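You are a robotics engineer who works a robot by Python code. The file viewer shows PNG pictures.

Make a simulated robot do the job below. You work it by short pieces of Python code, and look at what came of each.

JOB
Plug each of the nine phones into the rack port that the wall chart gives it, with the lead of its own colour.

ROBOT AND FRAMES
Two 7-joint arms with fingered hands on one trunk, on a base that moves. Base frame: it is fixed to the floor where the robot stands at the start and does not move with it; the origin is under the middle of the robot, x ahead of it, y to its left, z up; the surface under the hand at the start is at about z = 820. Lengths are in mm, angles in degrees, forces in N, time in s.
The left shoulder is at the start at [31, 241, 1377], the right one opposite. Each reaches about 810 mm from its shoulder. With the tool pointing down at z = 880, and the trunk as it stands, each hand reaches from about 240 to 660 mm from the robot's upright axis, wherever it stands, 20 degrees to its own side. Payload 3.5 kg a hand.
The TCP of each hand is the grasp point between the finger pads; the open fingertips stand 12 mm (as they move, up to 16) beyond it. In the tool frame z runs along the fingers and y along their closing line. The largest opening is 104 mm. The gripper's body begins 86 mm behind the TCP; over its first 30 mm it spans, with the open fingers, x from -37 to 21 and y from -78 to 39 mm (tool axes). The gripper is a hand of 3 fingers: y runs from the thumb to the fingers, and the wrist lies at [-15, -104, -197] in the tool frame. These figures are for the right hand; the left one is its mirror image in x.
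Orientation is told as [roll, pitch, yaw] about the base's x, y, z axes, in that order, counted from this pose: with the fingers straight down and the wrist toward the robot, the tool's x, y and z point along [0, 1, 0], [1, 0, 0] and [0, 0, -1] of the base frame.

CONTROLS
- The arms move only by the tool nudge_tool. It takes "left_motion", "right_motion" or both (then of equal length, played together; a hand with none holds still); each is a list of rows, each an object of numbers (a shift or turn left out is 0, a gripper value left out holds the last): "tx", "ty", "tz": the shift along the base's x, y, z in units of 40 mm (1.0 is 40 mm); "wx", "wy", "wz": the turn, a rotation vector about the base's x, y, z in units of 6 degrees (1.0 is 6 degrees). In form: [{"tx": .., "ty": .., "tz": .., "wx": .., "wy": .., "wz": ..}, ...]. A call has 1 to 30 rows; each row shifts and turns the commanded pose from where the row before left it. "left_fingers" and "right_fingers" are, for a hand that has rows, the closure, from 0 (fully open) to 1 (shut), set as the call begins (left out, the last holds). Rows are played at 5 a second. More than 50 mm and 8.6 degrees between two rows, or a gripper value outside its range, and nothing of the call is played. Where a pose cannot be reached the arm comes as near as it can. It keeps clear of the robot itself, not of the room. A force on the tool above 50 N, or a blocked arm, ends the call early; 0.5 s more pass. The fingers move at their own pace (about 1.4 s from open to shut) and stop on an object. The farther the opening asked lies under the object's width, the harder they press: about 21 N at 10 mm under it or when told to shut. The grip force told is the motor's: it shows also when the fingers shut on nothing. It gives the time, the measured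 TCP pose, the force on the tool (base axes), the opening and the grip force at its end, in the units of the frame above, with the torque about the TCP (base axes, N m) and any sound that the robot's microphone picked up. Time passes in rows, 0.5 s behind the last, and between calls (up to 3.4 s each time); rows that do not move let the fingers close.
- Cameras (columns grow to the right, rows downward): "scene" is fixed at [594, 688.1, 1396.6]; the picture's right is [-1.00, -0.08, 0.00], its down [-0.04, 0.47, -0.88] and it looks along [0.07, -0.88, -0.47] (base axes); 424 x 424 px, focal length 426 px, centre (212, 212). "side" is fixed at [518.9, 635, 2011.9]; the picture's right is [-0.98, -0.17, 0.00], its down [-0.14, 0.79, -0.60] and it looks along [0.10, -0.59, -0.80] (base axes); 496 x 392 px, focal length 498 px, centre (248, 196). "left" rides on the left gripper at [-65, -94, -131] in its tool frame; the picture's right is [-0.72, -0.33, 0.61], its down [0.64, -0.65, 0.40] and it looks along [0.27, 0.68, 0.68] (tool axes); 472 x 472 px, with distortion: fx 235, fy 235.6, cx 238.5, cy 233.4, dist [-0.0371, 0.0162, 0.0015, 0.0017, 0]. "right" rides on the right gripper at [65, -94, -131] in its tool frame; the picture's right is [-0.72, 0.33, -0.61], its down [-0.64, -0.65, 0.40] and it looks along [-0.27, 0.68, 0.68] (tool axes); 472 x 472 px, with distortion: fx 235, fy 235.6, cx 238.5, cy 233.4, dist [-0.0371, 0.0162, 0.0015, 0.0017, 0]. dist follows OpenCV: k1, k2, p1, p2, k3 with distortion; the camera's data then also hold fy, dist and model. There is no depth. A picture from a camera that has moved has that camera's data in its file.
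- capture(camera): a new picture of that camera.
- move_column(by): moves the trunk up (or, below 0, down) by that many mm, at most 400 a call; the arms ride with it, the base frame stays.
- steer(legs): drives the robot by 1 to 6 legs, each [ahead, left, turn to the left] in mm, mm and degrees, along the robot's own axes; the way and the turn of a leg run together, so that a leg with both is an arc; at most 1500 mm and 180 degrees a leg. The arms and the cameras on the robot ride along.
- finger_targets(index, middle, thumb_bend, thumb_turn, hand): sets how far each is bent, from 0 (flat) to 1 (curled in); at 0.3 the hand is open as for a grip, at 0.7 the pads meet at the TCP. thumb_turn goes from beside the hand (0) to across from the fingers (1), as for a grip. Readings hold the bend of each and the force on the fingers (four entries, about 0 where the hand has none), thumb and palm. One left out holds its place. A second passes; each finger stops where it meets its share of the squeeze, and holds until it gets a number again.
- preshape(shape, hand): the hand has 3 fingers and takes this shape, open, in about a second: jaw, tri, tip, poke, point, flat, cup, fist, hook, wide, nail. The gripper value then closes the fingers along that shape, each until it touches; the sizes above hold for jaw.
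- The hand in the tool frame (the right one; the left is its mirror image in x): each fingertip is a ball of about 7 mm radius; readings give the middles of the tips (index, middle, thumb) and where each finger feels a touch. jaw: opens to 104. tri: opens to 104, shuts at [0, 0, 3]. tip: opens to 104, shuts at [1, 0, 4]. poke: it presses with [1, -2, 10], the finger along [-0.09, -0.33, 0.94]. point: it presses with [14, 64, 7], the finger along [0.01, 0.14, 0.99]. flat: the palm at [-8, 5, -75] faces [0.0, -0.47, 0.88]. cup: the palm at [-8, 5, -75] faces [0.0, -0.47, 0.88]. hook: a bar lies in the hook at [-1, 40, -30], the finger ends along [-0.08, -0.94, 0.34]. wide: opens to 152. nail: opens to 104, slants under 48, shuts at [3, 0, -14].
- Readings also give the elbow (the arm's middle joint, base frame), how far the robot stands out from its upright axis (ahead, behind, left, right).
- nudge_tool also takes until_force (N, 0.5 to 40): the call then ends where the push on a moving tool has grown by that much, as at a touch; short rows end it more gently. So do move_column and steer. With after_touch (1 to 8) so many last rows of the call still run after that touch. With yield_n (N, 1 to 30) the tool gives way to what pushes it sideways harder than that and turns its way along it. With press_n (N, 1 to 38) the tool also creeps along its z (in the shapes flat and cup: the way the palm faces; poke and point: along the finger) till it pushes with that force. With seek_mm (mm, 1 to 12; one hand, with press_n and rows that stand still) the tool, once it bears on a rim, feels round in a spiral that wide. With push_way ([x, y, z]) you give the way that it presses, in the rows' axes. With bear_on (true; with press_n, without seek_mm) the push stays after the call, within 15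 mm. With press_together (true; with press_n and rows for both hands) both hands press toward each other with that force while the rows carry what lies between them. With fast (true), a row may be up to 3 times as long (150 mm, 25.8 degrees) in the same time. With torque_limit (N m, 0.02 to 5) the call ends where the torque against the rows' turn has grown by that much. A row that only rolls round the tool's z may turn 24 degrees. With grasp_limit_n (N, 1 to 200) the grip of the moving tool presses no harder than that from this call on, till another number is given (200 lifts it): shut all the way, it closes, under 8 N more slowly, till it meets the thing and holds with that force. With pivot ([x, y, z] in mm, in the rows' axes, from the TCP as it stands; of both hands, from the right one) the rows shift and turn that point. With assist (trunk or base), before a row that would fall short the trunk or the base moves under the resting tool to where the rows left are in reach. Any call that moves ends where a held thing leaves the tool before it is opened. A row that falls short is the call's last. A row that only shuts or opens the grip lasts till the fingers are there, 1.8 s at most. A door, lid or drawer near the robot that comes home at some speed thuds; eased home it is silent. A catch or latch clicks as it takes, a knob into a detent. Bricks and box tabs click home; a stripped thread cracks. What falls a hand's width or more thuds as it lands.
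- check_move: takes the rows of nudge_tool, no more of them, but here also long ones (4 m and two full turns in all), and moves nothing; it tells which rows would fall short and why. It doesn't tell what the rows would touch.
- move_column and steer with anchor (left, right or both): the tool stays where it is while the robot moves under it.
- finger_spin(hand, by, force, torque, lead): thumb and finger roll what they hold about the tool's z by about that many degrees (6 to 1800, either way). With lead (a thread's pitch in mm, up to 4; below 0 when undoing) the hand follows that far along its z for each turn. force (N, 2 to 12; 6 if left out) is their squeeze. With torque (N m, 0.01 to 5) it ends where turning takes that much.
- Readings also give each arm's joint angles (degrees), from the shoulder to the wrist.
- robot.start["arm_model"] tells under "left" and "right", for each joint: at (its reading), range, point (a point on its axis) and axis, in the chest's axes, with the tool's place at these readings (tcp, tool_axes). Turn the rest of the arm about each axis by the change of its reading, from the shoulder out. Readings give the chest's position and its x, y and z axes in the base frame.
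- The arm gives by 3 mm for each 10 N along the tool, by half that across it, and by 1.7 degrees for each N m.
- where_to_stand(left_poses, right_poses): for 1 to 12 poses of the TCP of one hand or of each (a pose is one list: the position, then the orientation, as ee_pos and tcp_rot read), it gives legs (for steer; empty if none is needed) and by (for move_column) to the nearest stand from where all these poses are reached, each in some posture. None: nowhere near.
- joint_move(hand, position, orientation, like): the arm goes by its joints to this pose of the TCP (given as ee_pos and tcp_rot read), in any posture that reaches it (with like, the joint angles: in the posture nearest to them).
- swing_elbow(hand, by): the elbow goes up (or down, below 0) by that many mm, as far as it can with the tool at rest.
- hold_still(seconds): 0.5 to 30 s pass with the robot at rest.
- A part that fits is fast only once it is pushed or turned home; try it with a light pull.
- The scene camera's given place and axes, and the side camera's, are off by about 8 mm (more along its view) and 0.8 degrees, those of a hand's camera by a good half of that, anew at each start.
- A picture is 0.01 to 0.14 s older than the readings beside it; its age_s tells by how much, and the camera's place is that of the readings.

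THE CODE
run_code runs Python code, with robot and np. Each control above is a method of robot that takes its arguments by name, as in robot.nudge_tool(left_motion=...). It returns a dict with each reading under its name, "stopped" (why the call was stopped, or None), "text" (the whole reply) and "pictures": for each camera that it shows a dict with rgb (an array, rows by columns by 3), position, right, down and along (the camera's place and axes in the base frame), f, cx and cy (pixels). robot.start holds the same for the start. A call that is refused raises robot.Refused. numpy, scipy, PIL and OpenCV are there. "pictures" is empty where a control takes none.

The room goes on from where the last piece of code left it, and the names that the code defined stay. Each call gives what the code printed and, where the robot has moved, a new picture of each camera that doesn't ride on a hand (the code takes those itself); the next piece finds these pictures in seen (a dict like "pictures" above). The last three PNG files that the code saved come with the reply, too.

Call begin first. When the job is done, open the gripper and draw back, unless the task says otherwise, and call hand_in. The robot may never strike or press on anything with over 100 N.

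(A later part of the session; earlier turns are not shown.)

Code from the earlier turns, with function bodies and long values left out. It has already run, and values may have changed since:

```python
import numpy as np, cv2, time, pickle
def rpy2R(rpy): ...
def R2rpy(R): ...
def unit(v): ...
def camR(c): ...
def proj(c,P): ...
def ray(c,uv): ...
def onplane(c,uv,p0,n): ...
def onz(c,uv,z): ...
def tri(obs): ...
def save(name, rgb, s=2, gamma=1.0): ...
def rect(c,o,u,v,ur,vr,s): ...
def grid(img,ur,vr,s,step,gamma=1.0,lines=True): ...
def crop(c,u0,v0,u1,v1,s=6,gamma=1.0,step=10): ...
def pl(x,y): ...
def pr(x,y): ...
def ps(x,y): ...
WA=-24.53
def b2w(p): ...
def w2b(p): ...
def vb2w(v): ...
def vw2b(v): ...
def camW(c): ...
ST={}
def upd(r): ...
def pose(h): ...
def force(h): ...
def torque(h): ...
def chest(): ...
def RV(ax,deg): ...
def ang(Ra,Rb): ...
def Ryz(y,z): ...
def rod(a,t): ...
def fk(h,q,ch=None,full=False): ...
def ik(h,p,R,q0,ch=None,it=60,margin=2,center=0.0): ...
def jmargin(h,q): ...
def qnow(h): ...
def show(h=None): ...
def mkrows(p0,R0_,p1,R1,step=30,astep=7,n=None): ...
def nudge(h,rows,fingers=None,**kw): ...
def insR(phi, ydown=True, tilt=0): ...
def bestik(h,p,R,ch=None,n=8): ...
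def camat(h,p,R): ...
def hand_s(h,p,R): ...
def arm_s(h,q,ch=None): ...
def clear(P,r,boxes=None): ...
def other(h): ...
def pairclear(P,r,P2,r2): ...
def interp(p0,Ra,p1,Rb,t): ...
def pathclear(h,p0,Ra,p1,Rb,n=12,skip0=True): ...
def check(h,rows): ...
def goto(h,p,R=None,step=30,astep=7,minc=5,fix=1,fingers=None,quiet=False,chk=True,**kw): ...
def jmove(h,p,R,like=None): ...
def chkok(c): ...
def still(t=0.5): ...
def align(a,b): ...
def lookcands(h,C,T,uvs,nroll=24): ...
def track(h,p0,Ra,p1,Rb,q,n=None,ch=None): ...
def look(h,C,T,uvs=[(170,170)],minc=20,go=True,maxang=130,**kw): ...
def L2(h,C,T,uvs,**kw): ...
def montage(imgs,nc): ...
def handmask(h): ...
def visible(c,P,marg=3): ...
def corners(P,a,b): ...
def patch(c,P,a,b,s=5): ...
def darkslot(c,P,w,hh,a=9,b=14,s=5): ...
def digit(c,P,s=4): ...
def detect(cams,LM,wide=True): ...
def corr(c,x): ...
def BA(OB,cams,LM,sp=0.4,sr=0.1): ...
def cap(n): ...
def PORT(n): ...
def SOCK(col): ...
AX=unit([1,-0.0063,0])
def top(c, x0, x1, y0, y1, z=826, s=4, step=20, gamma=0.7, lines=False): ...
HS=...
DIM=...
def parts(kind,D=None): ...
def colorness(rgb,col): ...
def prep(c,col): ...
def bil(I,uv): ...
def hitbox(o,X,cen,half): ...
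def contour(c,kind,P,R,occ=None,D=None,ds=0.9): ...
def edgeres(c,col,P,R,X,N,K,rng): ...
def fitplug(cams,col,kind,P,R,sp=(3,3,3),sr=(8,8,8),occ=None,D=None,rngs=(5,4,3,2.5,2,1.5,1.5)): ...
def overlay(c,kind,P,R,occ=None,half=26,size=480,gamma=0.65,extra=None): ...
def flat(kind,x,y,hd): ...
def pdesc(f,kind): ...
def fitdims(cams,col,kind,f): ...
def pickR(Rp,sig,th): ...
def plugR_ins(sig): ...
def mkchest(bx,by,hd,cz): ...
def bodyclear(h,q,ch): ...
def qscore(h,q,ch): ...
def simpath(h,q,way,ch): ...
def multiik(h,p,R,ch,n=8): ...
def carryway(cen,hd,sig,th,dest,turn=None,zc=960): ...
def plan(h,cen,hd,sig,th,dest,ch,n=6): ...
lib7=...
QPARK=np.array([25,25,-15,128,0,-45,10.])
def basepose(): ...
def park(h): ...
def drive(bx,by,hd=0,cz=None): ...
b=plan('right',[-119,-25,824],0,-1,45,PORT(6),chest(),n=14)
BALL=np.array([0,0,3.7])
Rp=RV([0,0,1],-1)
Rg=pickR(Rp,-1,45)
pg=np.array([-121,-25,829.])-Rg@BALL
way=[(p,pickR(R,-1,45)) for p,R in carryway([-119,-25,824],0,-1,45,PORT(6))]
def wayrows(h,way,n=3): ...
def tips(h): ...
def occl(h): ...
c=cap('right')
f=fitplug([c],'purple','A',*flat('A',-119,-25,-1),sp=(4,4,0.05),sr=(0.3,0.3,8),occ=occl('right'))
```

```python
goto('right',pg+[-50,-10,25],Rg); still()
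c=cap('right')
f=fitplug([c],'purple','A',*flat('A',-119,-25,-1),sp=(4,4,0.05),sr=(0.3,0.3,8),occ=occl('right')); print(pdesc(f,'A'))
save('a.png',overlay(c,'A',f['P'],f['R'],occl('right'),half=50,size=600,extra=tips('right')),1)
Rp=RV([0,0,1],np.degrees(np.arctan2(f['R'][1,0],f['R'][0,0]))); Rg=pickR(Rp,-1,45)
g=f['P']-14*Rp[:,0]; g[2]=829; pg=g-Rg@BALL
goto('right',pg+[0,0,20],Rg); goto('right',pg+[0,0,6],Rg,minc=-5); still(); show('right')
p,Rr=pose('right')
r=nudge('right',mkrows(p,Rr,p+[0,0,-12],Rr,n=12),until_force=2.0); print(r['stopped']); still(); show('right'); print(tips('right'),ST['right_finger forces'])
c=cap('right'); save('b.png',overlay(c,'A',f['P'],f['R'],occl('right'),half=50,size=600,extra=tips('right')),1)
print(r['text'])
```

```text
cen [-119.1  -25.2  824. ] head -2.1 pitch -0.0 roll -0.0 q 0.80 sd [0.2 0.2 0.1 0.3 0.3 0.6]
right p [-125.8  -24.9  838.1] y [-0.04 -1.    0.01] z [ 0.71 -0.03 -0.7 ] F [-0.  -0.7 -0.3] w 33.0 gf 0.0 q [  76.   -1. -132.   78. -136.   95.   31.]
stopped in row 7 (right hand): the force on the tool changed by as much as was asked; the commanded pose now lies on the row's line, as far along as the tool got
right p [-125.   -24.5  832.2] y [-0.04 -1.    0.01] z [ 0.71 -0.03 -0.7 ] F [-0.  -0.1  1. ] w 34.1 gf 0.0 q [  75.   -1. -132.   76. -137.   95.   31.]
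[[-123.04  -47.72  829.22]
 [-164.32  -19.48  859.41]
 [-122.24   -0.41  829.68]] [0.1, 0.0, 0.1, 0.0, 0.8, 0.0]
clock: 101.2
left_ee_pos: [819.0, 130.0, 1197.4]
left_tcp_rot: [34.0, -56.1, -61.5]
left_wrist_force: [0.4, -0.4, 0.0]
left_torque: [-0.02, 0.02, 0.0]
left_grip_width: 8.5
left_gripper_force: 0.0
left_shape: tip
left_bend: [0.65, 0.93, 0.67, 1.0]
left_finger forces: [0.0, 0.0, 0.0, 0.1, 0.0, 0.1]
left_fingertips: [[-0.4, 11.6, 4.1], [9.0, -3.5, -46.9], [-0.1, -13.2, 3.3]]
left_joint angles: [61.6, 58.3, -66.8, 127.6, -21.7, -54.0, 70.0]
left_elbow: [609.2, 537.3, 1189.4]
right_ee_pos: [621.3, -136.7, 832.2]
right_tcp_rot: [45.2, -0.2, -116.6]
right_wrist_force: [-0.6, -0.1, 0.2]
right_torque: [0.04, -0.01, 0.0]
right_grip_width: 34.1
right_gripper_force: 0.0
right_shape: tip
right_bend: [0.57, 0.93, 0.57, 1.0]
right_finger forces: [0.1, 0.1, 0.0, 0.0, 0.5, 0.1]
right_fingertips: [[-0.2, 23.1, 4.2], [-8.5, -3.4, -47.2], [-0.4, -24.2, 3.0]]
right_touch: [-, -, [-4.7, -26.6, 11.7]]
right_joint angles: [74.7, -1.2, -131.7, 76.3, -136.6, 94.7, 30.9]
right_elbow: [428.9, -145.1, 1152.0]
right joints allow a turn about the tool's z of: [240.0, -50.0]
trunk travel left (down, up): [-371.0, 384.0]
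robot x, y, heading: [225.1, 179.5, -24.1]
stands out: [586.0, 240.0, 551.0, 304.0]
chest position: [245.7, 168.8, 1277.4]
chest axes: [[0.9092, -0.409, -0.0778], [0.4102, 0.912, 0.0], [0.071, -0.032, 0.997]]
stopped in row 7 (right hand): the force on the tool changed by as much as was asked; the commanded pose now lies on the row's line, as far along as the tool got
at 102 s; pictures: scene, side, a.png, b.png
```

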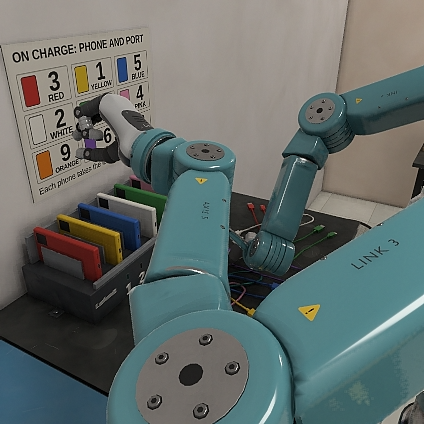

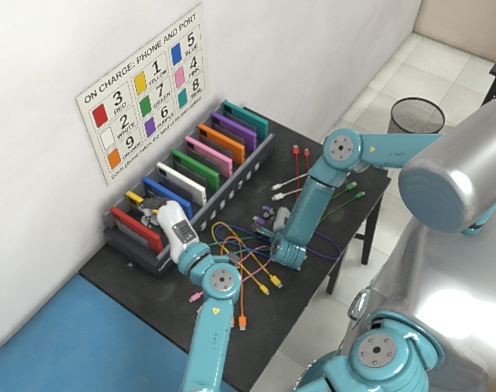

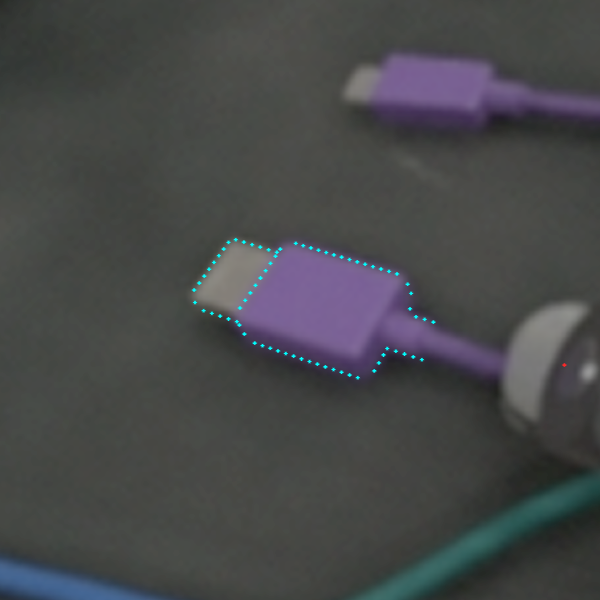

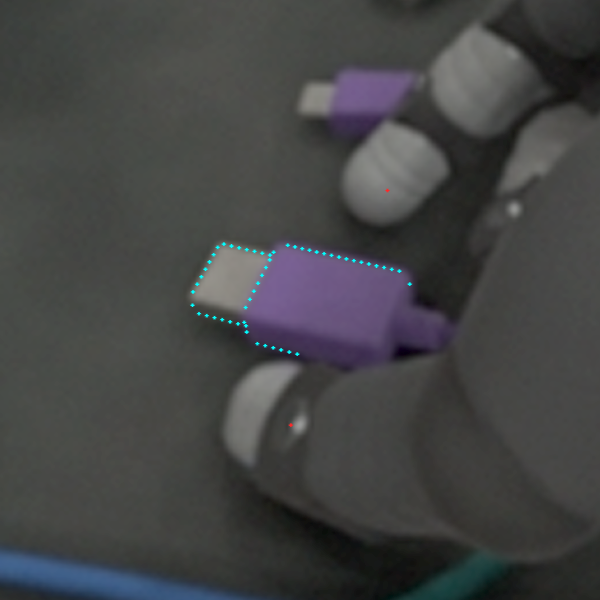

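```python
p,Rr=pose('right')
r=nudge('right',mkrows(p,Rr,p+[0,-0.7,-0.7],Rr,n=1)+[{}]); 
r=nudge('right',[{}]*4,fingers=1.0); show('right'); print(tips('right'),ST['right_finger forces'],ST.get('right_touch'))
c1=cap('right')
p,Rr=pose('right'); r=nudge('right',mkrows(p,Rr,p+[0,0,30],Rr,n=5)); still(); show('right'); print(r['stopped'],ST['right_fingertips'],ST['right_finger forces'],ST.get('right_touch'))
c=cap('right'); p2,R2=pose('right')
f2=fitplug([c],'purple','A',f['P']+p2-p,f['R'],sp=(2,2,2),sr=(8,8,8),occ=occl('right')); print(pdesc(f2,'A'))
save('a.png',montage([overlay(c1,'A',f['P'],f['R'],occl('right'),half=35,size=600,extra=tips('right')),overlay(c,'A',f2['P'],f2['R'],occl('right'),half=35,size=600,extra=tips('right'))],2),1)
```

```text
right p [-123.2  -25.6  832.6] y [-0.03 -1.    0.  ] z [ 0.71 -0.03 -0.7 ] F [-1.9  0.2  7. ] w 11.9 gf 11.8 q [  74.   -0. -130.   76. -138.   95.   30.]
[[-116.56  -35.89  833.01]
 [-165.03  -20.82  861.72]
 [-118.73  -12.71  831.37]] [11.1, 0.1, 0.1, 0.1, 12.4, 0.0] [[4.4, 5.4, 4.0], None, [-0.1, -9.3, 4.6]]
right p [-124.5  -24.7  862.3] y [-0.03 -1.    0.01] z [ 0.71 -0.03 -0.71] F [-0.1 -0.  -0.3] w 2.5 gf 9.1 q [  78.    1. -129.   83. -136.   99.   30.]
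None [[3.1, 5.5, 2.4], [-8.0, -1.2, -58.6], [0.3, -5.9, 0.8]] [7.9, 0.1, 0.1, 0.1, 5.0, 0.1] [[-1.3, 3.5, 9.4], None, [-0.1, -0.3, 5.2]]
cen [-117.9  -27.3  851.6] head 17.9 pitch 10.4 roll 42.8 q 0.71 sd [0.9 1.2 1.8 2.7 2.8 2.8]
at 107 s; pictures: scene, side, a.png
```

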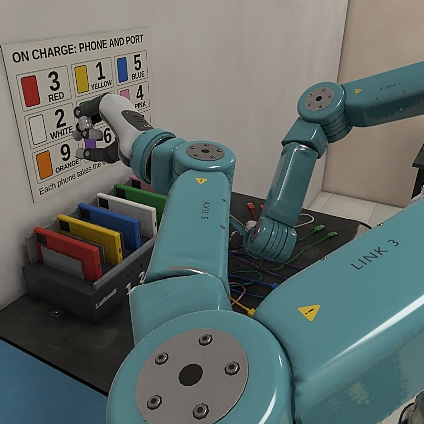

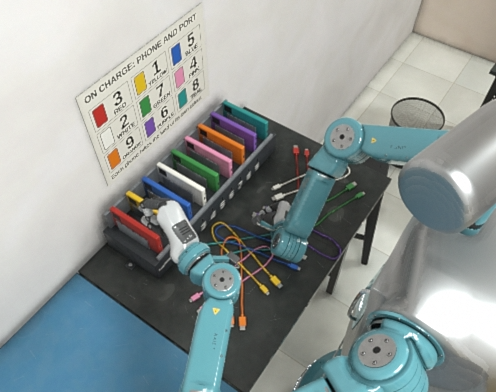

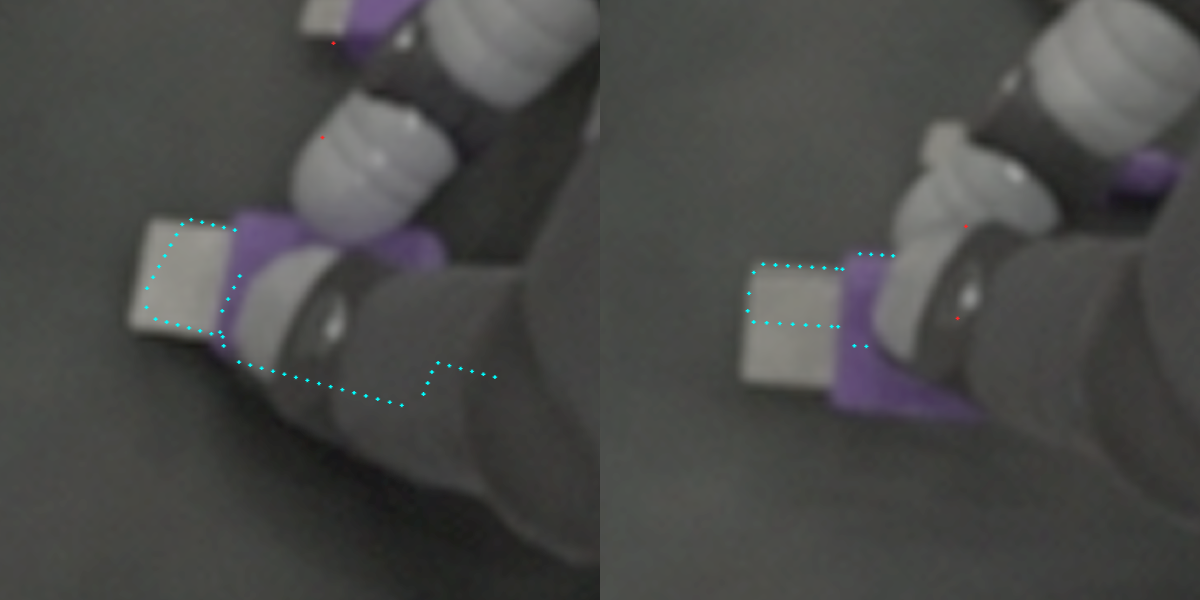

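```python
p,Rr=pose('right')
cl=look('left',[-40,130,960],p,[(150,170),(130,250),(200,120)],maxang=170)
show()
if cl: save('a.png',cl['rgb'],2,0.75); save('b.png',overlay(cl,'A',f2['P'],f2['R'],occl('right'),half=40,size=700,extra=tips('right')),1)
```

```text
no look pose 0
left p [ -55.7  300.2 1197.3] y [ 0.45 -0.34  0.83] z [ 0.89  0.03 -0.46] F [ 0.4 -0.   0.6] w 8.5 gf 0.0 q [ 62.  58. -67. 128. -22. -54.  70.]
right p [-124.5  -24.7  862.3] y [-0.03 -1.    0.01] z [ 0.71 -0.03 -0.71] F [-0.1 -0.  -0.3] w 2.5 gf 9.1 q [  78.    1. -129.   83. -136.   99.   30.]
at 107 s; pictures: none, as the robot has not moved
```

```python
c=cap('right'); ims=[]
for ro in (-50,-75,-95):
    R_=f['R']@RV([1,0,0],ro); P_=f['P']+[0,0,29]
    f2=fitplug([c],'purple','A',P_,R_,sp=(3,3,3),sr=(15,10,10),occ=occl('right')); print(pdesc(f2,'A'))
    ims.append(overlay(c,'A',f2['P'],f2['R'],occl('right'),half=35,size=500,extra=tips('right')))
save('a.png',montage(ims,3),1); print(tips('right'))
sc=cap('scene'); sd=cap('side')
u=proj(sc,tips('right')[0]); v=proj(sd,tips('right')[0])
save('b.png',montage([crop(sc,u[0]-30,u[1]-30,u[0]+30,u[1]+30,10,0.7),crop(sd,v[0]-30,v[1]-30,v[0]+30,v[1]+30,10,0.7)],2),1)
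```

```text
cen [-117.5  -27.   849.8] head 16.4 pitch 11.5 roll -109.2 q 0.66 sd [1.5 1.2 3.5 3.5 3.1 2.5]
cen [-117.8  -26.5  850.4] head 16.4 pitch 11.8 roll -109.1 q 0.66 sd [1.6 2.7 2.9 3.7 2.7 2.9]
cen [-117.8  -26.6  850.4] head 16.8 pitch 11.9 roll -109.7 q 0.70 sd [1.1 2.4 1.3 3.7 2.3 2.9]
[[-120.78  -30.34  862.83]
 [-171.56  -21.7   897.99]
 [-123.5   -18.84  861.92]]
at 107 s; pictures: a.png, b.png
```

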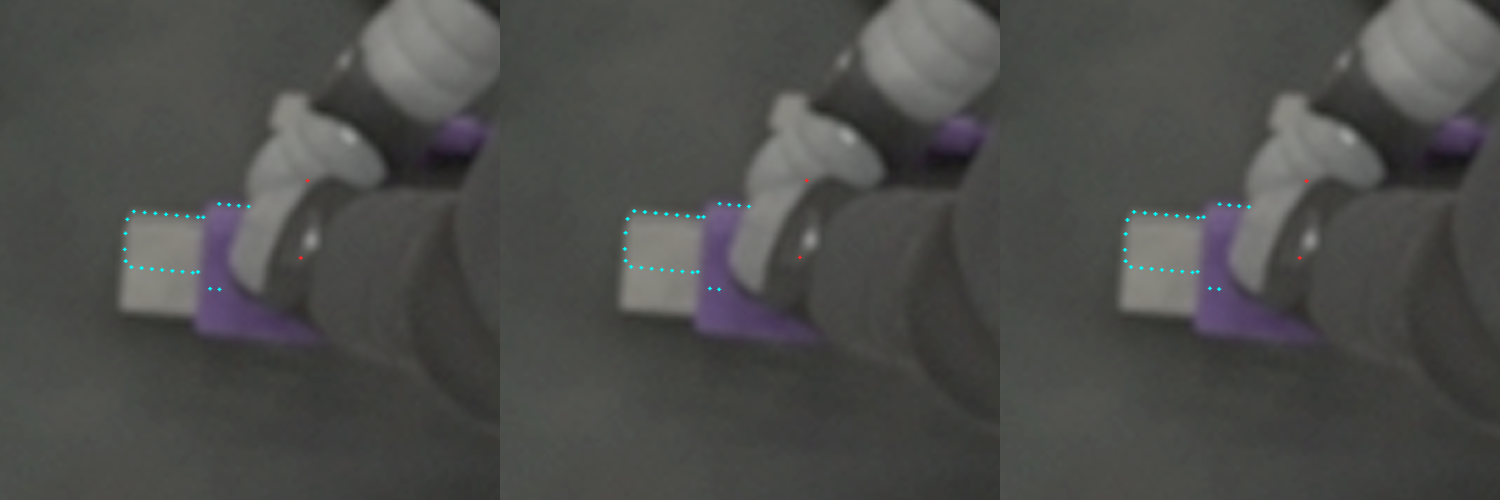

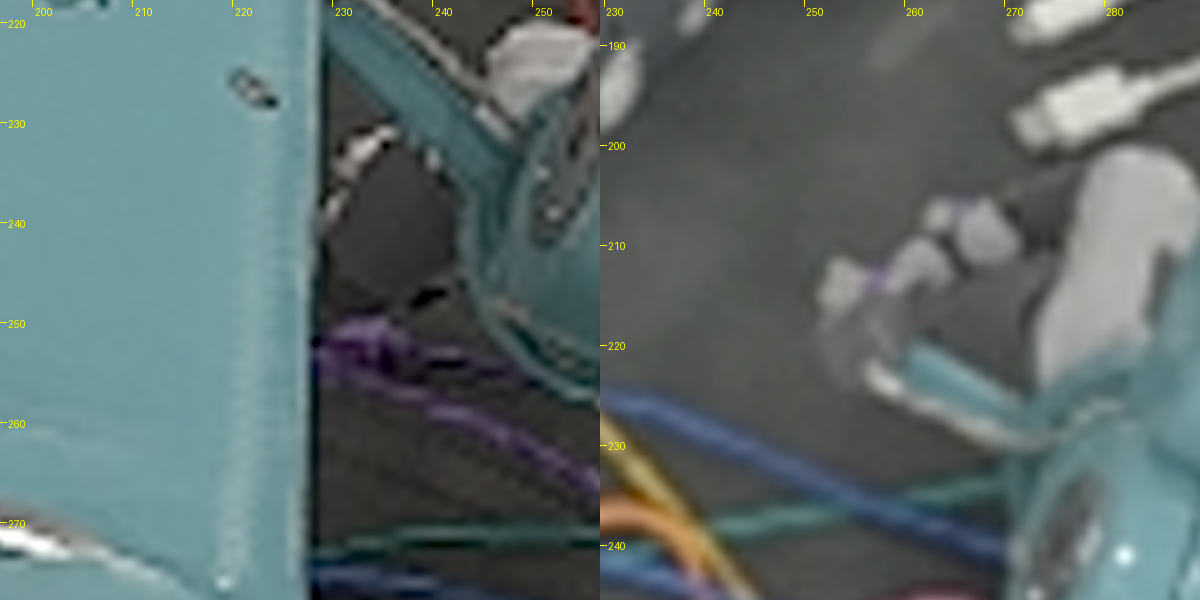

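```python
p,Rr=pose('right'); nudge('right',mkrows(p,Rr,p+[0,0,-24],Rr,n=5)+[{}]); nudge('right',[{}]*4,fingers=0.68)
p,Rr=pose('right'); goto('right',p+[-40,-10,35],minc=-5,fix=0)
r=upd(robot.preshape(shape='nail',hand='right')); nudge('right',[{}]*4,fingers=0.72); still(); print(ST['right_grip_width'],ST['right_fingertips'],ST['right_bend'])
c=cap('right'); save('a.png',c['rgb'],2,0.75)
f=fitplug([c],'purple','A',*flat('A',-119,-25,-1),sp=(5,5,0.05),sr=(0.3,0.3,12)); print(pdesc(f,'A'))
save('b.png',overlay(c,'A',f['P'],f['R'],None,half=50,size=600,extra=tips('right')),1)
```

```text
OFF right [-2.3 -0.5 -4.3] 0.1
28.9 [[2.6, 22.0, -13.9], [-8.3, -4.4, -47.0], [2.1, -23.9, -14.7]] [0.7, 0.93, 0.5, 1.0]
cen [-118.  -29.  824.] head 9.6 pitch 0.0 roll -0.0 q 0.81 sd [0.2 0.2 0.1 0.3 0.3 0.6]
at 116 s; pictures: scene, side, a.png, b.png
```

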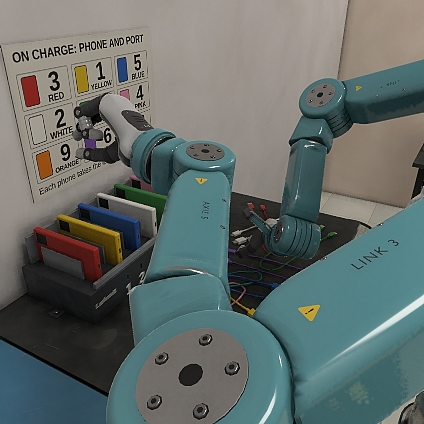

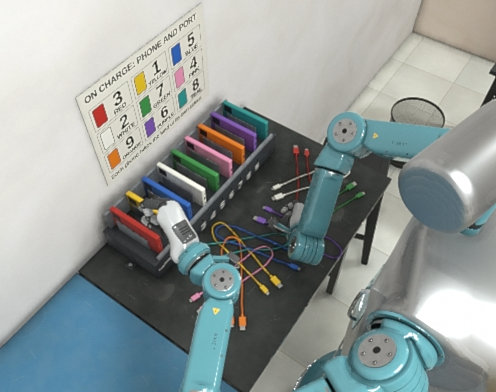

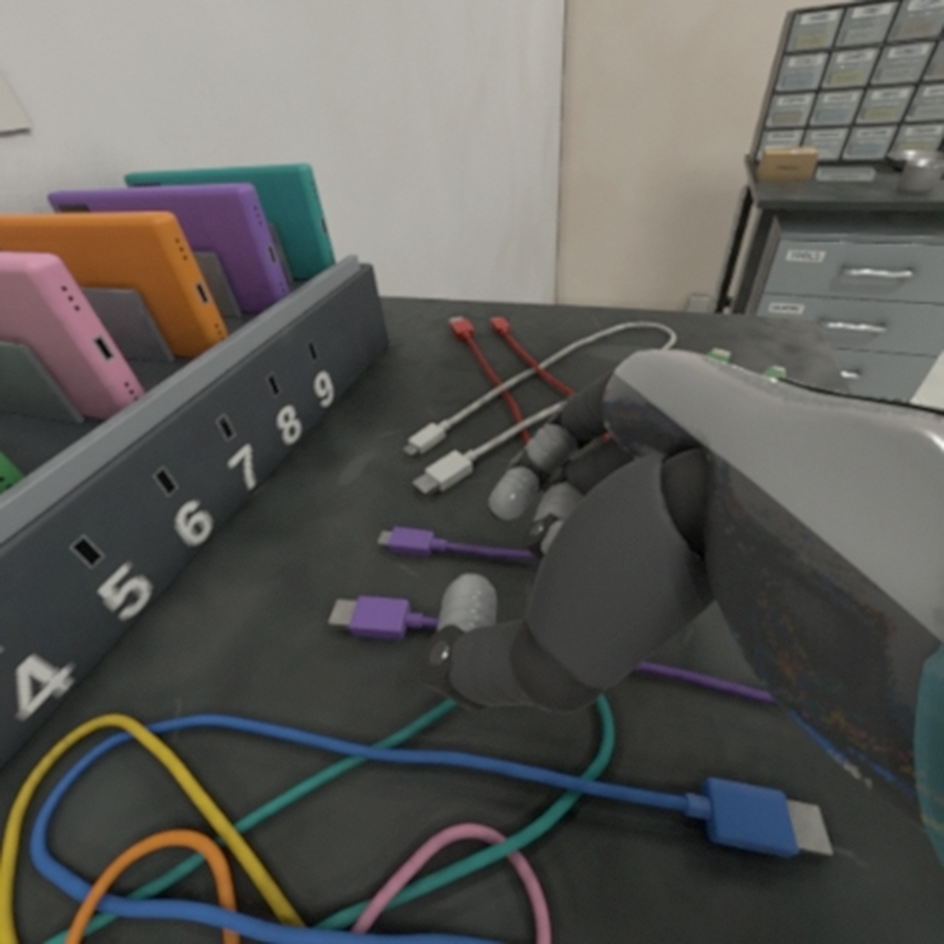

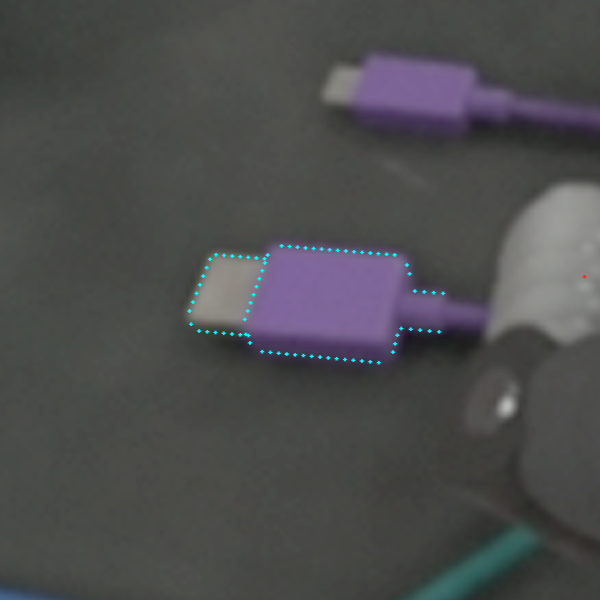

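```python
p,Rr=pose('right'); goto('right',p+[0,0,110],fix=0)
Rn=Ryz([1,0,0],[0,0,-1]); jmove('right',np.array([-150,-80,980.]),Rn); nudge('right',[{}]*3,fingers=0.84); still(); show('right'); print(ST['right_fingertips'])
p,Rr=pose('right'); T=p+Rr@[0,0,-20]
c=look('left',T+Rr@[190,0,0],T,[(150,170),(130,250),(100,130)],maxang=170)
ur=(-70,70);vr=(-20,110)
save('b.png',grid(rect(c,p,Rr[:,1],-Rr[:,2],ur,vr,7),ur,vr,7,10,0.6),1)
save('a.png',c['rgb'],2,0.7)
```

```text
OFF right [ 2.5 -0.4  1.1] 0.1
right p [-150.7  -81.3  980.1] y [ 1.  0. -0.] z [-0.    0.01 -1.  ] F [ 0.8 -0.6 -0.3] w 16.9 gf 0.0 q [  89.   48. -103.  121. -140.   70.  -94.]
[[2.3, 16.2, -14.4], [-8.3, -4.4, -47.0], [2.7, -16.4, -15.2]]
at 126 s; pictures: scene, side, b.png, a.png
```

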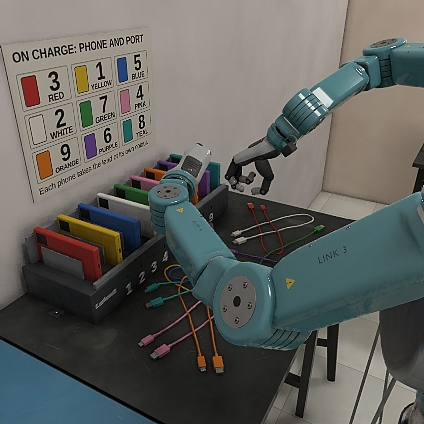

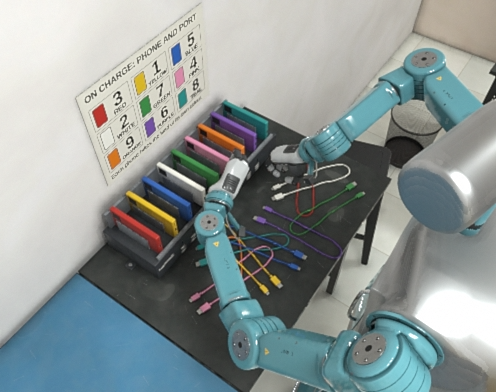

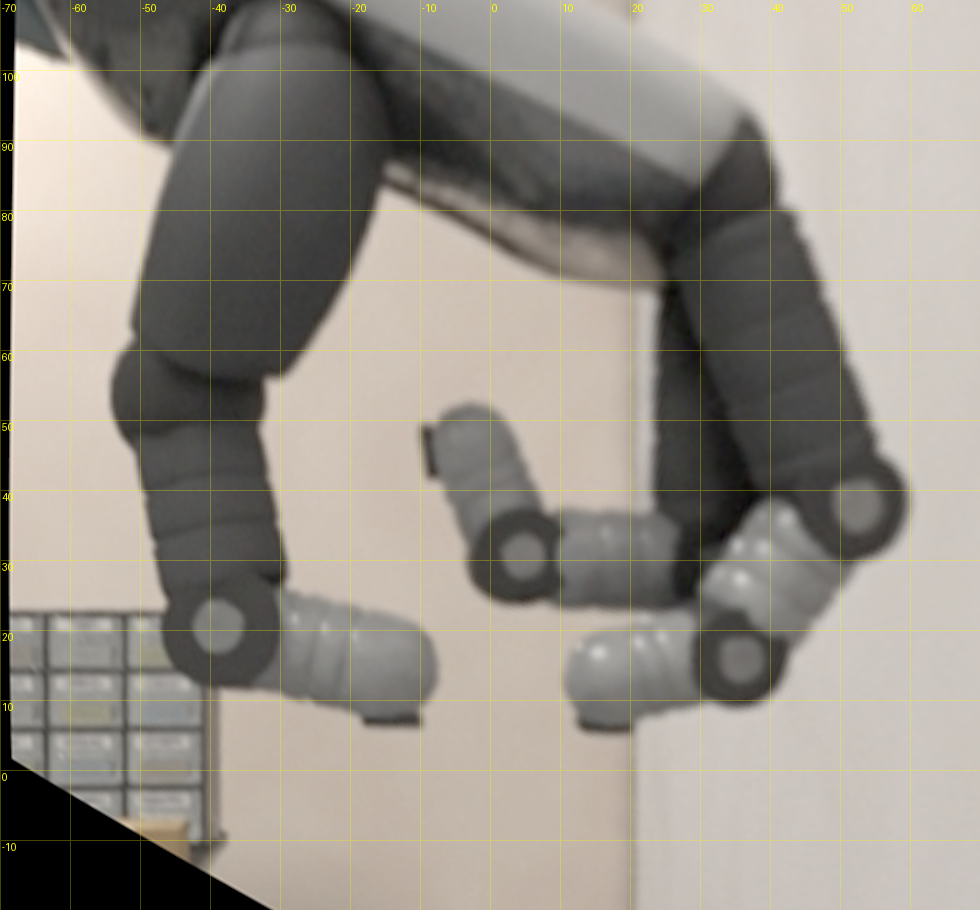

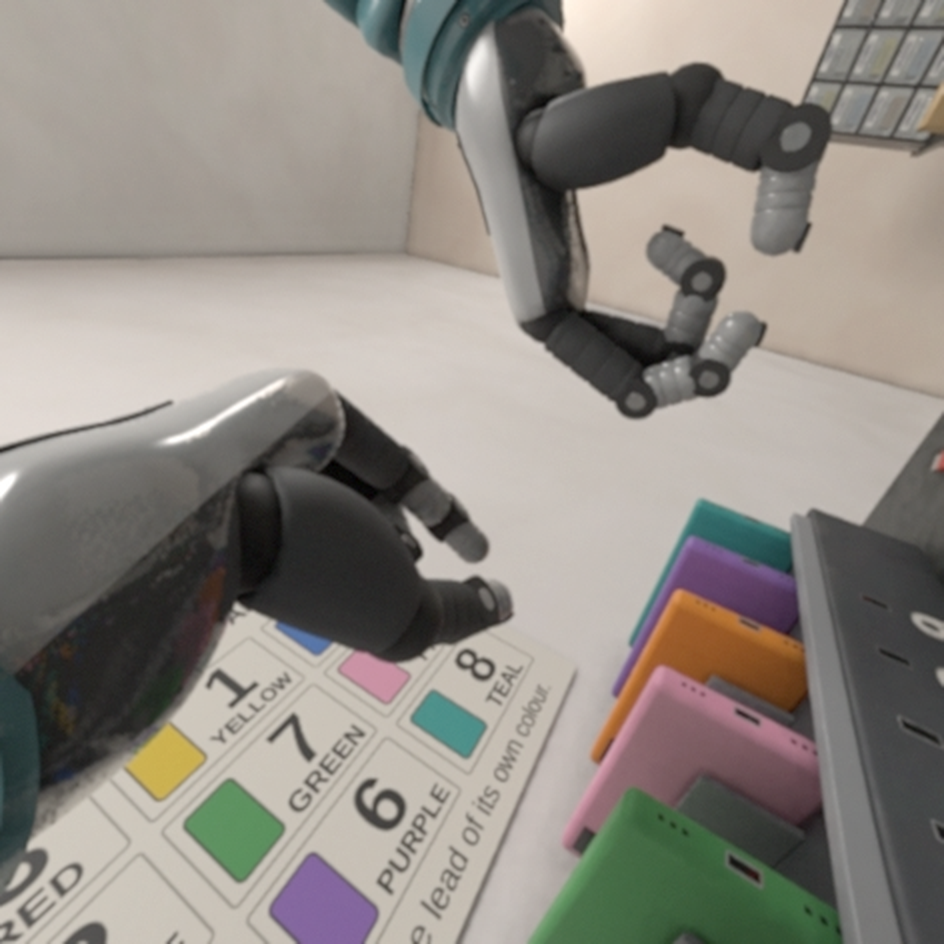

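```python
p,Rr=pose('left'); goto('left',p+[-60,90,50],fix=0)
NB={'right':np.array([2.5,0,-14.7]),'left':np.array([-2.5,0,-14.7])}
hd=9.6; Rp=RV([0,0,1],hd); Rg=pickR(Rp,1,0); g=f['P']-10*Rp[:,0]; g[2]=828; pg=g-Rg@NB['right']
print(pg)
goto('right',pg+[0,0,120],Rg,fingers=0.76); show('right')
goto('right',pg+[0,0,25],Rg,minc=-20); still(); print(ST['right_grip_width'],ST['right_fingertips'])
cl=look('left',g+[-95,120,75],g,[(150,170),(130,250),(100,130),(200,100)],maxang=170)
c=cap('right'); show()
f=fitplug([c,cl],'purple','A',f['P'],f['R'],sp=(3,3,0.5),sr=(1,1,6)); print(pdesc(f,'A'))
save('a.png',montage([overlay(k,'A',f['P'],f['R'],None,half=60,size=700,extra=tips('right')) for k in (c,cl)],2),1)
```

```text
[-113.59  -28.28  813.3 ]
Traceback (most recent call last):
  File "code28", line 5, in <module>
    goto('right',pg+[0,0,120],Rg,fingers=0.76); show('right')
    ~~~~^^^^^^^^^^^^^^^^^^^^^^^^^^^^^^^^^^^^^^
Exception: reach: right hand would fall short: row 9, 10, 11, 12, 13, 14, 15 (row 9: joint 7 at its end (1 is at the shoulder); short by 5.0 mm and 6.0 degrees; another posture of the arm reaches the last pose; with assist the robot looks for a place from which the rows are in reach)
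right fingertips at the last pose, as now bent (base frame): [[631.0, -129.0, 948.0], [637.0, -151.0, 981.0], [623.0, -160.0, 948.0]]
at 127 s; pictures: scene, side
```

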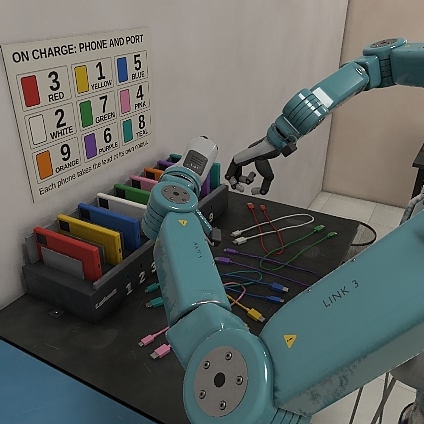

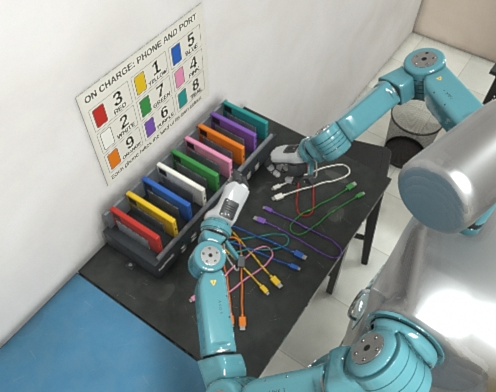

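```python
lib8 = r'''
HS_TIP=HS.copy()
HS_NAIL=HS.copy(); HS_NAIL[:4]=[[2.5,16,-14.5,8],[2.5,-16,-15,8],[2.5,36,-16,7],[5,52,-38,8]]; HS_NAIL[7]=[6,43,-58,9]; HS_NAIL[14:18]=[[2.5,-39,-20,8],[3,-42,-36,9],[5,-43,-54,11],[8,-33,-78,16]]
SHAPE={'left':None,'right':None}
def hs(h,shape=None):
    s=shape or SHAPE[h] or ST[h+'_shape']; S=(HS_NAIL if s=='nail' else HS_TIP).copy()
    if h=='left': S[:,0]*=-1
    return S
def hand_s(h,p,R,shape=None):
    S=hs(h,shape); return p+S[:,:3]@R.T,S[:,3]
def occl(h,pr=None):
    p,R=pose(h) if pr is None else pr; t=np.array(ST[h+'_fingertips']); S=[]; nail=ST[h+'_shape']=='nail'
    for k,d in ((0,unit([0,1,-0.08] if nail else [0,0.55,-0.83])),(2,unit([0,-1,-0.25] if nail else [0,-0.4,-0.92]))):
        for s in (0,4,8,12,16,20,25): S.append(np.r_[t[k]+d*s,7.2,0])
        S.append(np.r_[t[k]+([0,0,6] if nail else [0,np.sign(t[k][1])*4,6]),4,0])
    S.append(np.r_[t[1],7.5,0]); S=np.array(S)
    X=hs(h)[3:18]
    S=np.vstack([S,np.c_[X,np.zeros(len(X))]]); S[:,:3]=p+S[:,:3]@R.T; return S
def bestposture(h,way,ch=None,n=14):
    ch=chest() if ch is None else ch; best=(-99,None)
    for q in multiik(h,*way[0],ch,n):
        if qscore(h,q,ch)<=best[0]: continue
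        sc,qs=simpath(h,q,way,ch)
        if sc>best[0]: best=(sc,qs)
    return best
def wayrows(h,way):
    rows=[]; p0,Ra=pose(h)
    for p,R in way:
        rows+=mkrows(p0,Ra,p,R,n=1); p0,Ra=p,R
    return rows
def smart(h,way,force_joint=False,**kw):
    """go to way[0] so that the rest can be followed"""
    p0,Ra=pose(h); a,b=pathclear(h,p0,Ra,*way[0])
    if not force_joint and a>10 and b>20 and chkok(check(h,wayrows(h,way))): return goto(h,*way[0],chk=False,**kw)
    if p0[2]<1010: goto(h,np.array([min(p0[0],-100),p0[1],1020.]),fix=0,minc=-20)
    sc,qs=bestposture(h,way)
    if qs is None: raise Exception('no posture')
    p,R=way[0]; ph=np.array([min(p[0],-100),p[1],max(p[2],1020)])
    jmove(h,ph,R,qs[0])
    c=check(h,wayrows(h,way))
    if not chkok(c): raise Exception('after joint move: '+c['text'])
    return goto(h,p,R,chk=False,**kw)
'''
open('lib8.py','w').write(lib8); exec(lib8)
p,Rr=pose('left'); goto('left',p+[-20,120,40],fix=0)
smart('right',[(pg+[0,0,120],Rg),(pg,Rg)],fingers=0.76); show('right')
goto('right',pg+[0,0,25],Rg); still(); print(ST['right_grip_width'],ST['right_fingertips'])
cl=look('left',g+[-95,130,85],g,[(150,170),(130,250),(100,130),(200,100)],maxang=170)
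c=cap('right'); show()
f=fitplug([c,cl],'purple','A',f['P'],f['R'],sp=(3,3,0.5),sr=(1,1,6),occ=occl('right')); print(pdesc(f,'A'))
save('a.png',montage([overlay(k,'A',f['P'],f['R'],occl('right'),half=60,size=700,extra=tips('right')) for k in (c,cl)],2),1)
```

```text
right p [-113.7  -27.7  934.1] y [-0.17  0.99  0.  ] z [-0.  0. -1.] F [-0.1  0.2 -0.1] w 24.7 gf 0.0 q [ 77.  31. -88.  68. 115. -64. -74.]
24.7 [[1.9, 19.8, -14.0], [-8.3, -4.4, -47.0], [2.4, -20.0, -15.2]]
OFF left [ 0.9  0.7 -2.8] 0.2
left p [-47.   75.1 869.4] y [ 0.54 -0.74  0.4 ] z [ 0.58 -0.01 -0.81] F [ 0.2  0.4 -0.7] w 8.5 gf 0.1 q [  71.   13. -112.   76.  -17.  -38.   82.]
right p [-111.7  -27.1  838.1] y [-0.17  0.99  0.  ] z [-0.  0. -1.] F [ 0.1 -0.2 -0.6] w 24.7 gf 0.0 q [ 67.  23. -85.  51. 114. -61. -87.]
cen [-118.4  -28.9  823.9] head 10.3 pitch 0.0 roll 0.2 q 0.74 sd [0.2 0.2 0.1 0.7 0.4 0.6]
at 142 s; pictures: scene, side, a.png
```

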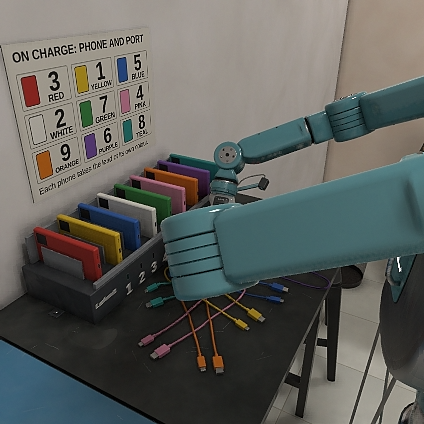

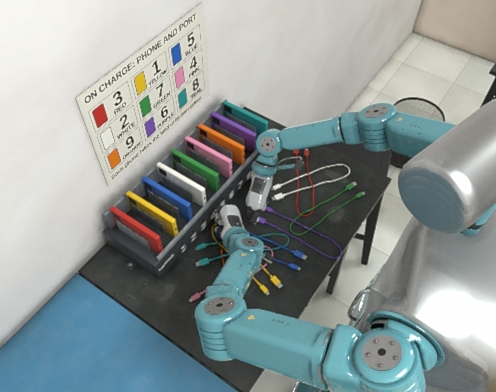

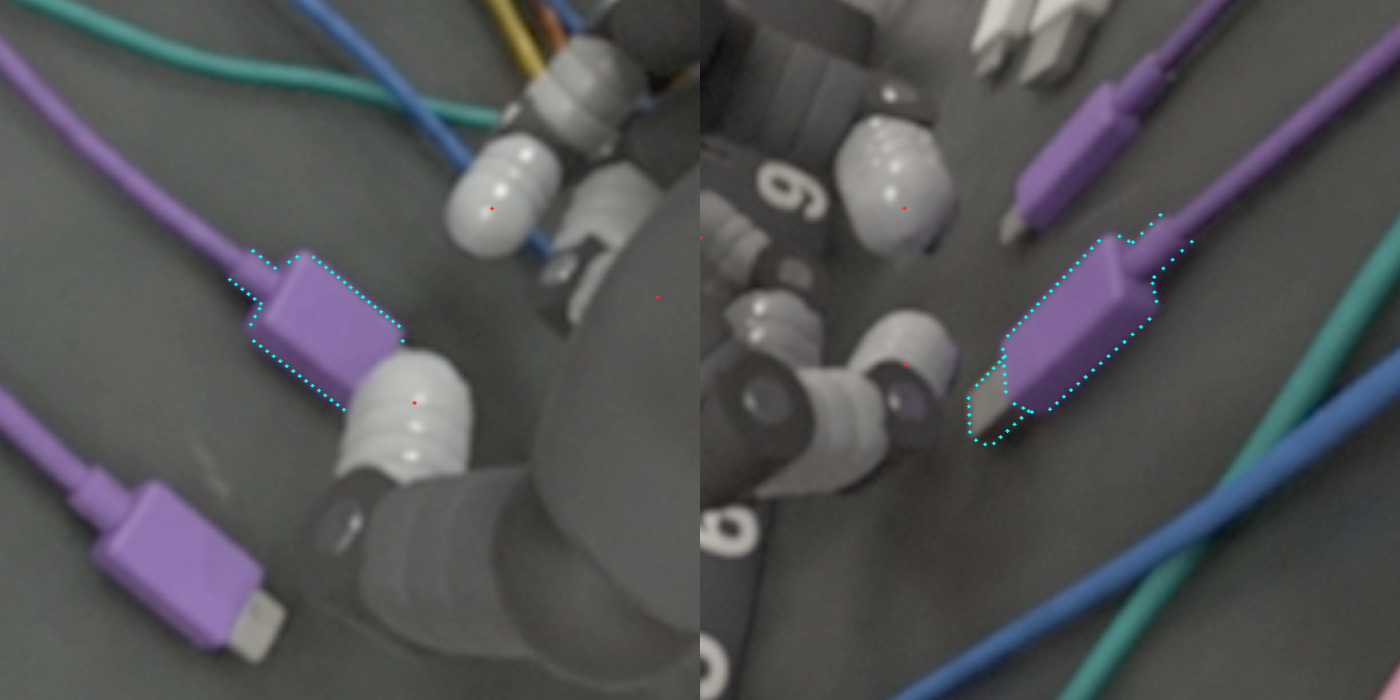

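```python
def settle(h,p,R,tol=0.5,n=3):
    for k in range(n):
        still(0.5); p0,Ra=pose(h)
        if np.linalg.norm(p0-p)<tol and ang(Ra,R)<0.45: break
        nudge(h,mkrows(p0,Ra,p,R,step=10,astep=3))
    return pose(h)[0]-p
Rp=RV([0,0,1],10.3); Rg=pickR(Rp,1,0); g=f['P']-10*Rp[:,0]; g[2]=828; pg=g-Rg@NB['right']
goto('right',pg+[0,0,4],Rg,minc=-5,fix=0); print(settle('right',pg+[0,0,4],Rg))
r=nudge('right',[{}]*8,press_n=3); print(r['stopped']); show('right'); print(tips('right'),ST['right_finger forces'],r.get('right_touch'))
ims=[overlay(cap('left'),'A',f['P'],f['R'],occl('right'),half=40,size=500,extra=tips('right'))]
r=nudge('right',[{}]*10,fingers=1.0,press_n=3,grasp_limit_n=5); print(r['stopped']); show('right'); print(tips('right'),ST['right_finger forces'],r.get('right_touch'))
ims+=[overlay(cap('left'),'A',f['P'],f['R'],occl('right'),half=40,size=500,extra=tips('right'))]
p,Rr=pose('right'); r=nudge('right',mkrows(p,Rr,p+[0,0,32],Rr,n=4)); print(r['stopped']); r=still(); show('right'); print(tips('right'),ST['right_finger forces'],r.get('right_touch'))
c=cap('right'); cl=cap('left')
f2=fitplug([c,cl],'purple','A',f['P']+pose('right')[0]-p,f['R'],sp=(2,2,2),sr=(8,8,8),occ=occl('right')); print(pdesc(f2,'A'))
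ims+=[overlay(k,'A',f2['P'],f2['R'],occl('right'),half=40,size=500,extra=tips('right')) for k in (cl,c)]
save('a.png',montage(ims,2),1)
```

```text
[ 0.1  -0.35  0.2 ]
None
right p [-114.3  -28.5  816.1] y [-0.18  0.98 -0.  ] z [-0. -0. -1.] F [-1.7  0.9  3. ] w 24.8 gf 0.1 q [ 65.  21. -87.  46. 116. -61. -92.]
[[-119.61   -9.31  830.03]
 [-105.28  -31.21  863.1 ]
 [-112.28  -49.75  830.88]] [0.0, 0.0, 0.1, 0.1, 2.8, 0.0] [None, None, [-1.0, -37.6, -11.1]]
None
right p [-113.5  -28.5  815.7] y [-0.18  0.98  0.  ] z [-0.  0. -1.] F [ 0.1 -0.2  3.2] w 10.8 gf 5.7 q [ 65.  20. -87.  45. 116. -61. -92.]
[[-118.87  -17.29  828.93]
 [-104.75  -30.88  873.08]
 [-113.78  -44.32  830.68]] [5.5, 0.1, 0.1, 0.0, 6.7, 0.1] [[1.1, 7.2, -10.7], None, [0.7, -8.9, -10.6]]
None
right p [-114.4  -28.3  845.9] y [-0.18  0.98  0.  ] z [-0.  0. -1.] F [-0.5 -0.4 -0.1] w 10.4 gf 5.1 q [ 68.  25. -87.  54. 114. -61. -86.]
[[-119.71  -17.13  859.13]
 [-105.6   -30.72  903.28]
 [-114.63  -44.16  860.88]] [4.4, 0.1, 0.0, 0.1, 4.7, 0.1] [[-0.4, 6.2, -9.0], None, [-0.5, -9.9, -7.5]]
cen [-120.1  -31.8  852.5] head 7.7 pitch 6.1 roll 11.7 q 0.69 sd [0.2 0.3 0.3 1.3 0.9 0.7]
at 152 s; pictures: scene, side, a.png
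```

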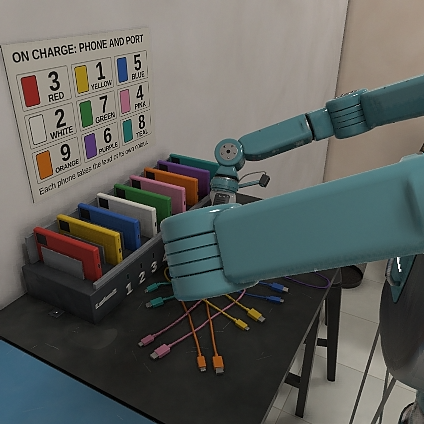

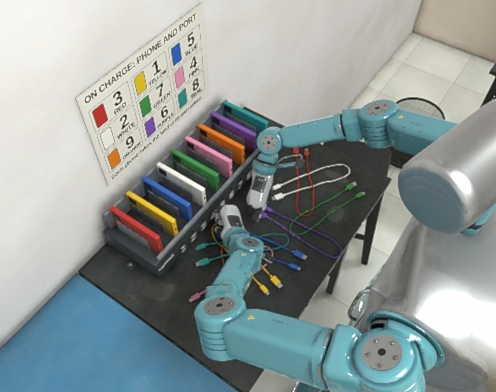

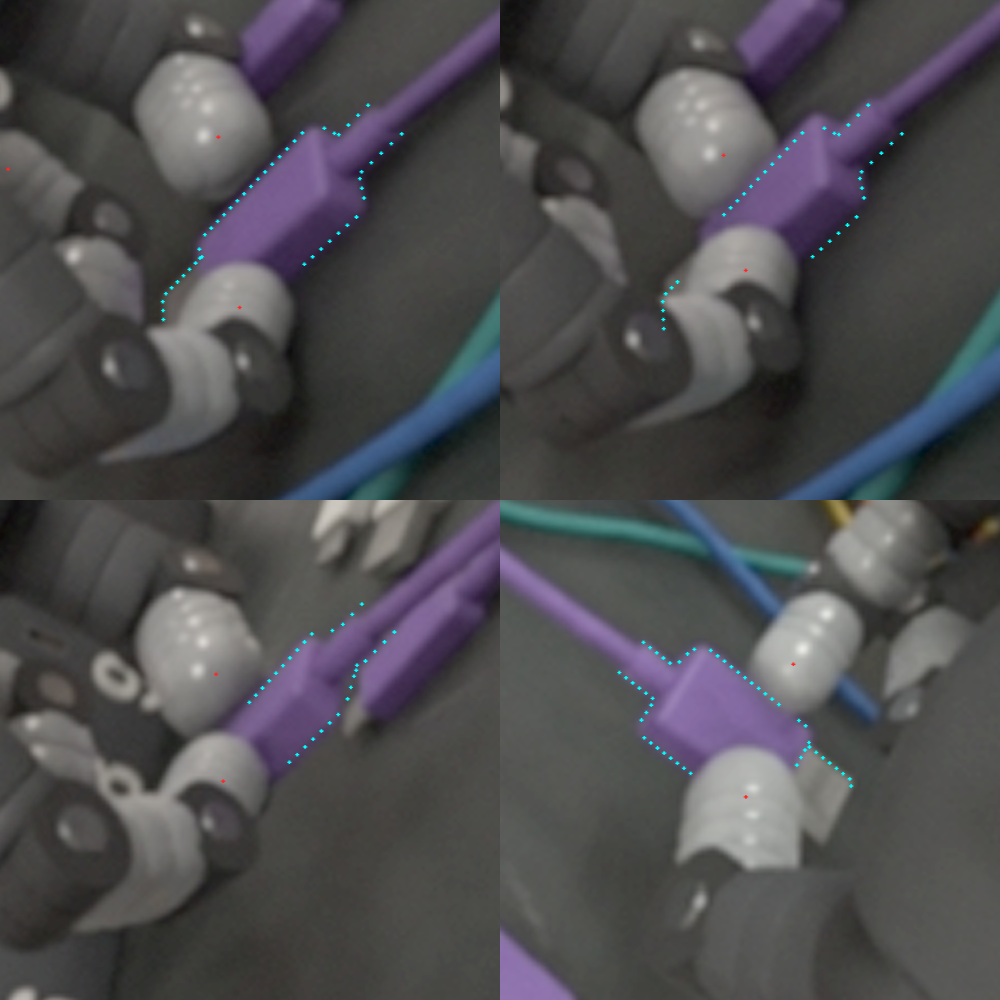

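```python
lib9 = r'''
ELEV=40
def inhand(h,f):
    p,R=pose(h); return (f['P']-p)@R, R.T@f['R']
def plugof(h,G):
    p,R=pose(h); return p+R@G[0],R@G[1]
def toolfor(P,Rp,G):
    R=Rp@G[1].T; return P-R@G[0],R
def takerG(sig,tx=-15.5,e=None):
    e=np.radians(ELEV if e is None else e)
    Rt=Ryz([0,0,1.],[np.cos(e),-sig*np.sin(e),0]); pt=np.array([tx,0,0])-Rt@np.array([0,0,3.7])
    return (-pt)@Rt,Rt.T
def giverG(h,sig,gx=-8,dz=5):
    Rt=pickR(np.eye(3),sig,0); pt=np.array([gx,0,dz])-Rt@NB[h]; return (-pt)@Rt,Rt.T
def insRp(sig):
    Y=np.array([0,0,1.*sig]); return np.array([AX,Y,np.cross(AX,Y)]).T
def takeway(P,Rp,sig,dest,Gt,kind):
    p,R=toolfor(P,Rp,Gt); l=DIM[kind]['l']
    return [(p-45*R[:,2],R),(p,R),toolfor(np.array([-60,dest[1],max(dest[2]+10,P[2]-30)]),insRp(sig),Gt),toolfor(dest-AX*(l+12),insRp(sig),Gt),toolfor(dest,insRp(sig),Gt)]
def handsearch(g,sig,Gg,dest,kind,qg,gpose,ch=None,hds=(0,),rhos=(20,45,70),pos=None,verbose=False):
    t=other(g); ch=chest() if ch is None else ch; Gt=takerG(sig); res=[]
    pos=pos or [(-130,dest[1]+dy,980) for dy in (0,)]
    for P in pos:
      P=np.array(P,float)
      for hd in hds:
        for rho in rhos:
            Rp=RV([0,0,1],hd)@RV([1,0,0],sig*rho); pg,Rg=toolfor(P,Rp,Gg)
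            up=(np.array([gpose[0][0],gpose[0][1],P[2]-30]),gpose[1])
            s1,qs=simpath(g,qg,[gpose,up,(pg,Rg)],ch)
            if s1<0: continue
            SHAPE[t]='tip'; s2,qt=bestposture(t,takeway(P,Rp,sig,dest,Gt,kind),ch,n=5); SHAPE[t]=None
            if qt is None: continue
            A,ra=arm_s(g,qs[-1],ch); B,rb=arm_s(t,qt[1],ch); cl=pairclear(A[9:],ra[9:],B[9:],rb[9:])
            res.append((min(s1,s2,cl),P,hd,rho,s1,s2,cl,qt[0]))
            if verbose: print(P,hd,rho,round(s1),round(s2),round(cl))
    res.sort(key=lambda x:-x[0]); return res
'''
open('lib9.py','w').write(lib9); exec(lib9)
Gg=inhand('right',f2); print(Gg)
res=handsearch('right',1,Gg,PORT(6),'A',qnow('right'),pose('right'),hds=(-30,0,30),pos=[(-130,-46,980),(-150,40,980)],verbose=True)
```

```text
(array([-5.63, -2.9 , -7.92]), array([[-0.99, -0.02,  0.12],
       [-0.04,  0.98, -0.2 ],
       [-0.11, -0.2 , -0.97]]))
[-130.  -46.  980.] -30 20 24 13 50
[-130.  -46.  980.] -30 45 24 13 50
[-130.  -46.  980.] -30 70 24 13 50
[-130.  -46.  980.] 0 20 24 13 50
[-130.  -46.  980.] 0 45 24 13 50
[-130.  -46.  980.] 0 70 16 13 50
[-130.  -46.  980.] 30 20 18 -21 50
[-150.   40.  980.] -30 20 24 13 50
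[-150.   40.  980.] -30 45 24 13 50
[-150.   40.  980.] -30 70 24 13 50
[-150.   40.  980.] 0 20 24 13 50
[-150.   40.  980.] 0 45 24 13 50
[-150.   40.  980.] 0 70 24 13 50
[-150.   40.  980.] 30 20 24 -19 50
[-150.   40.  980.] 30 45 2 8 50
at 152 s; pictures: none, as the robot has not moved
```

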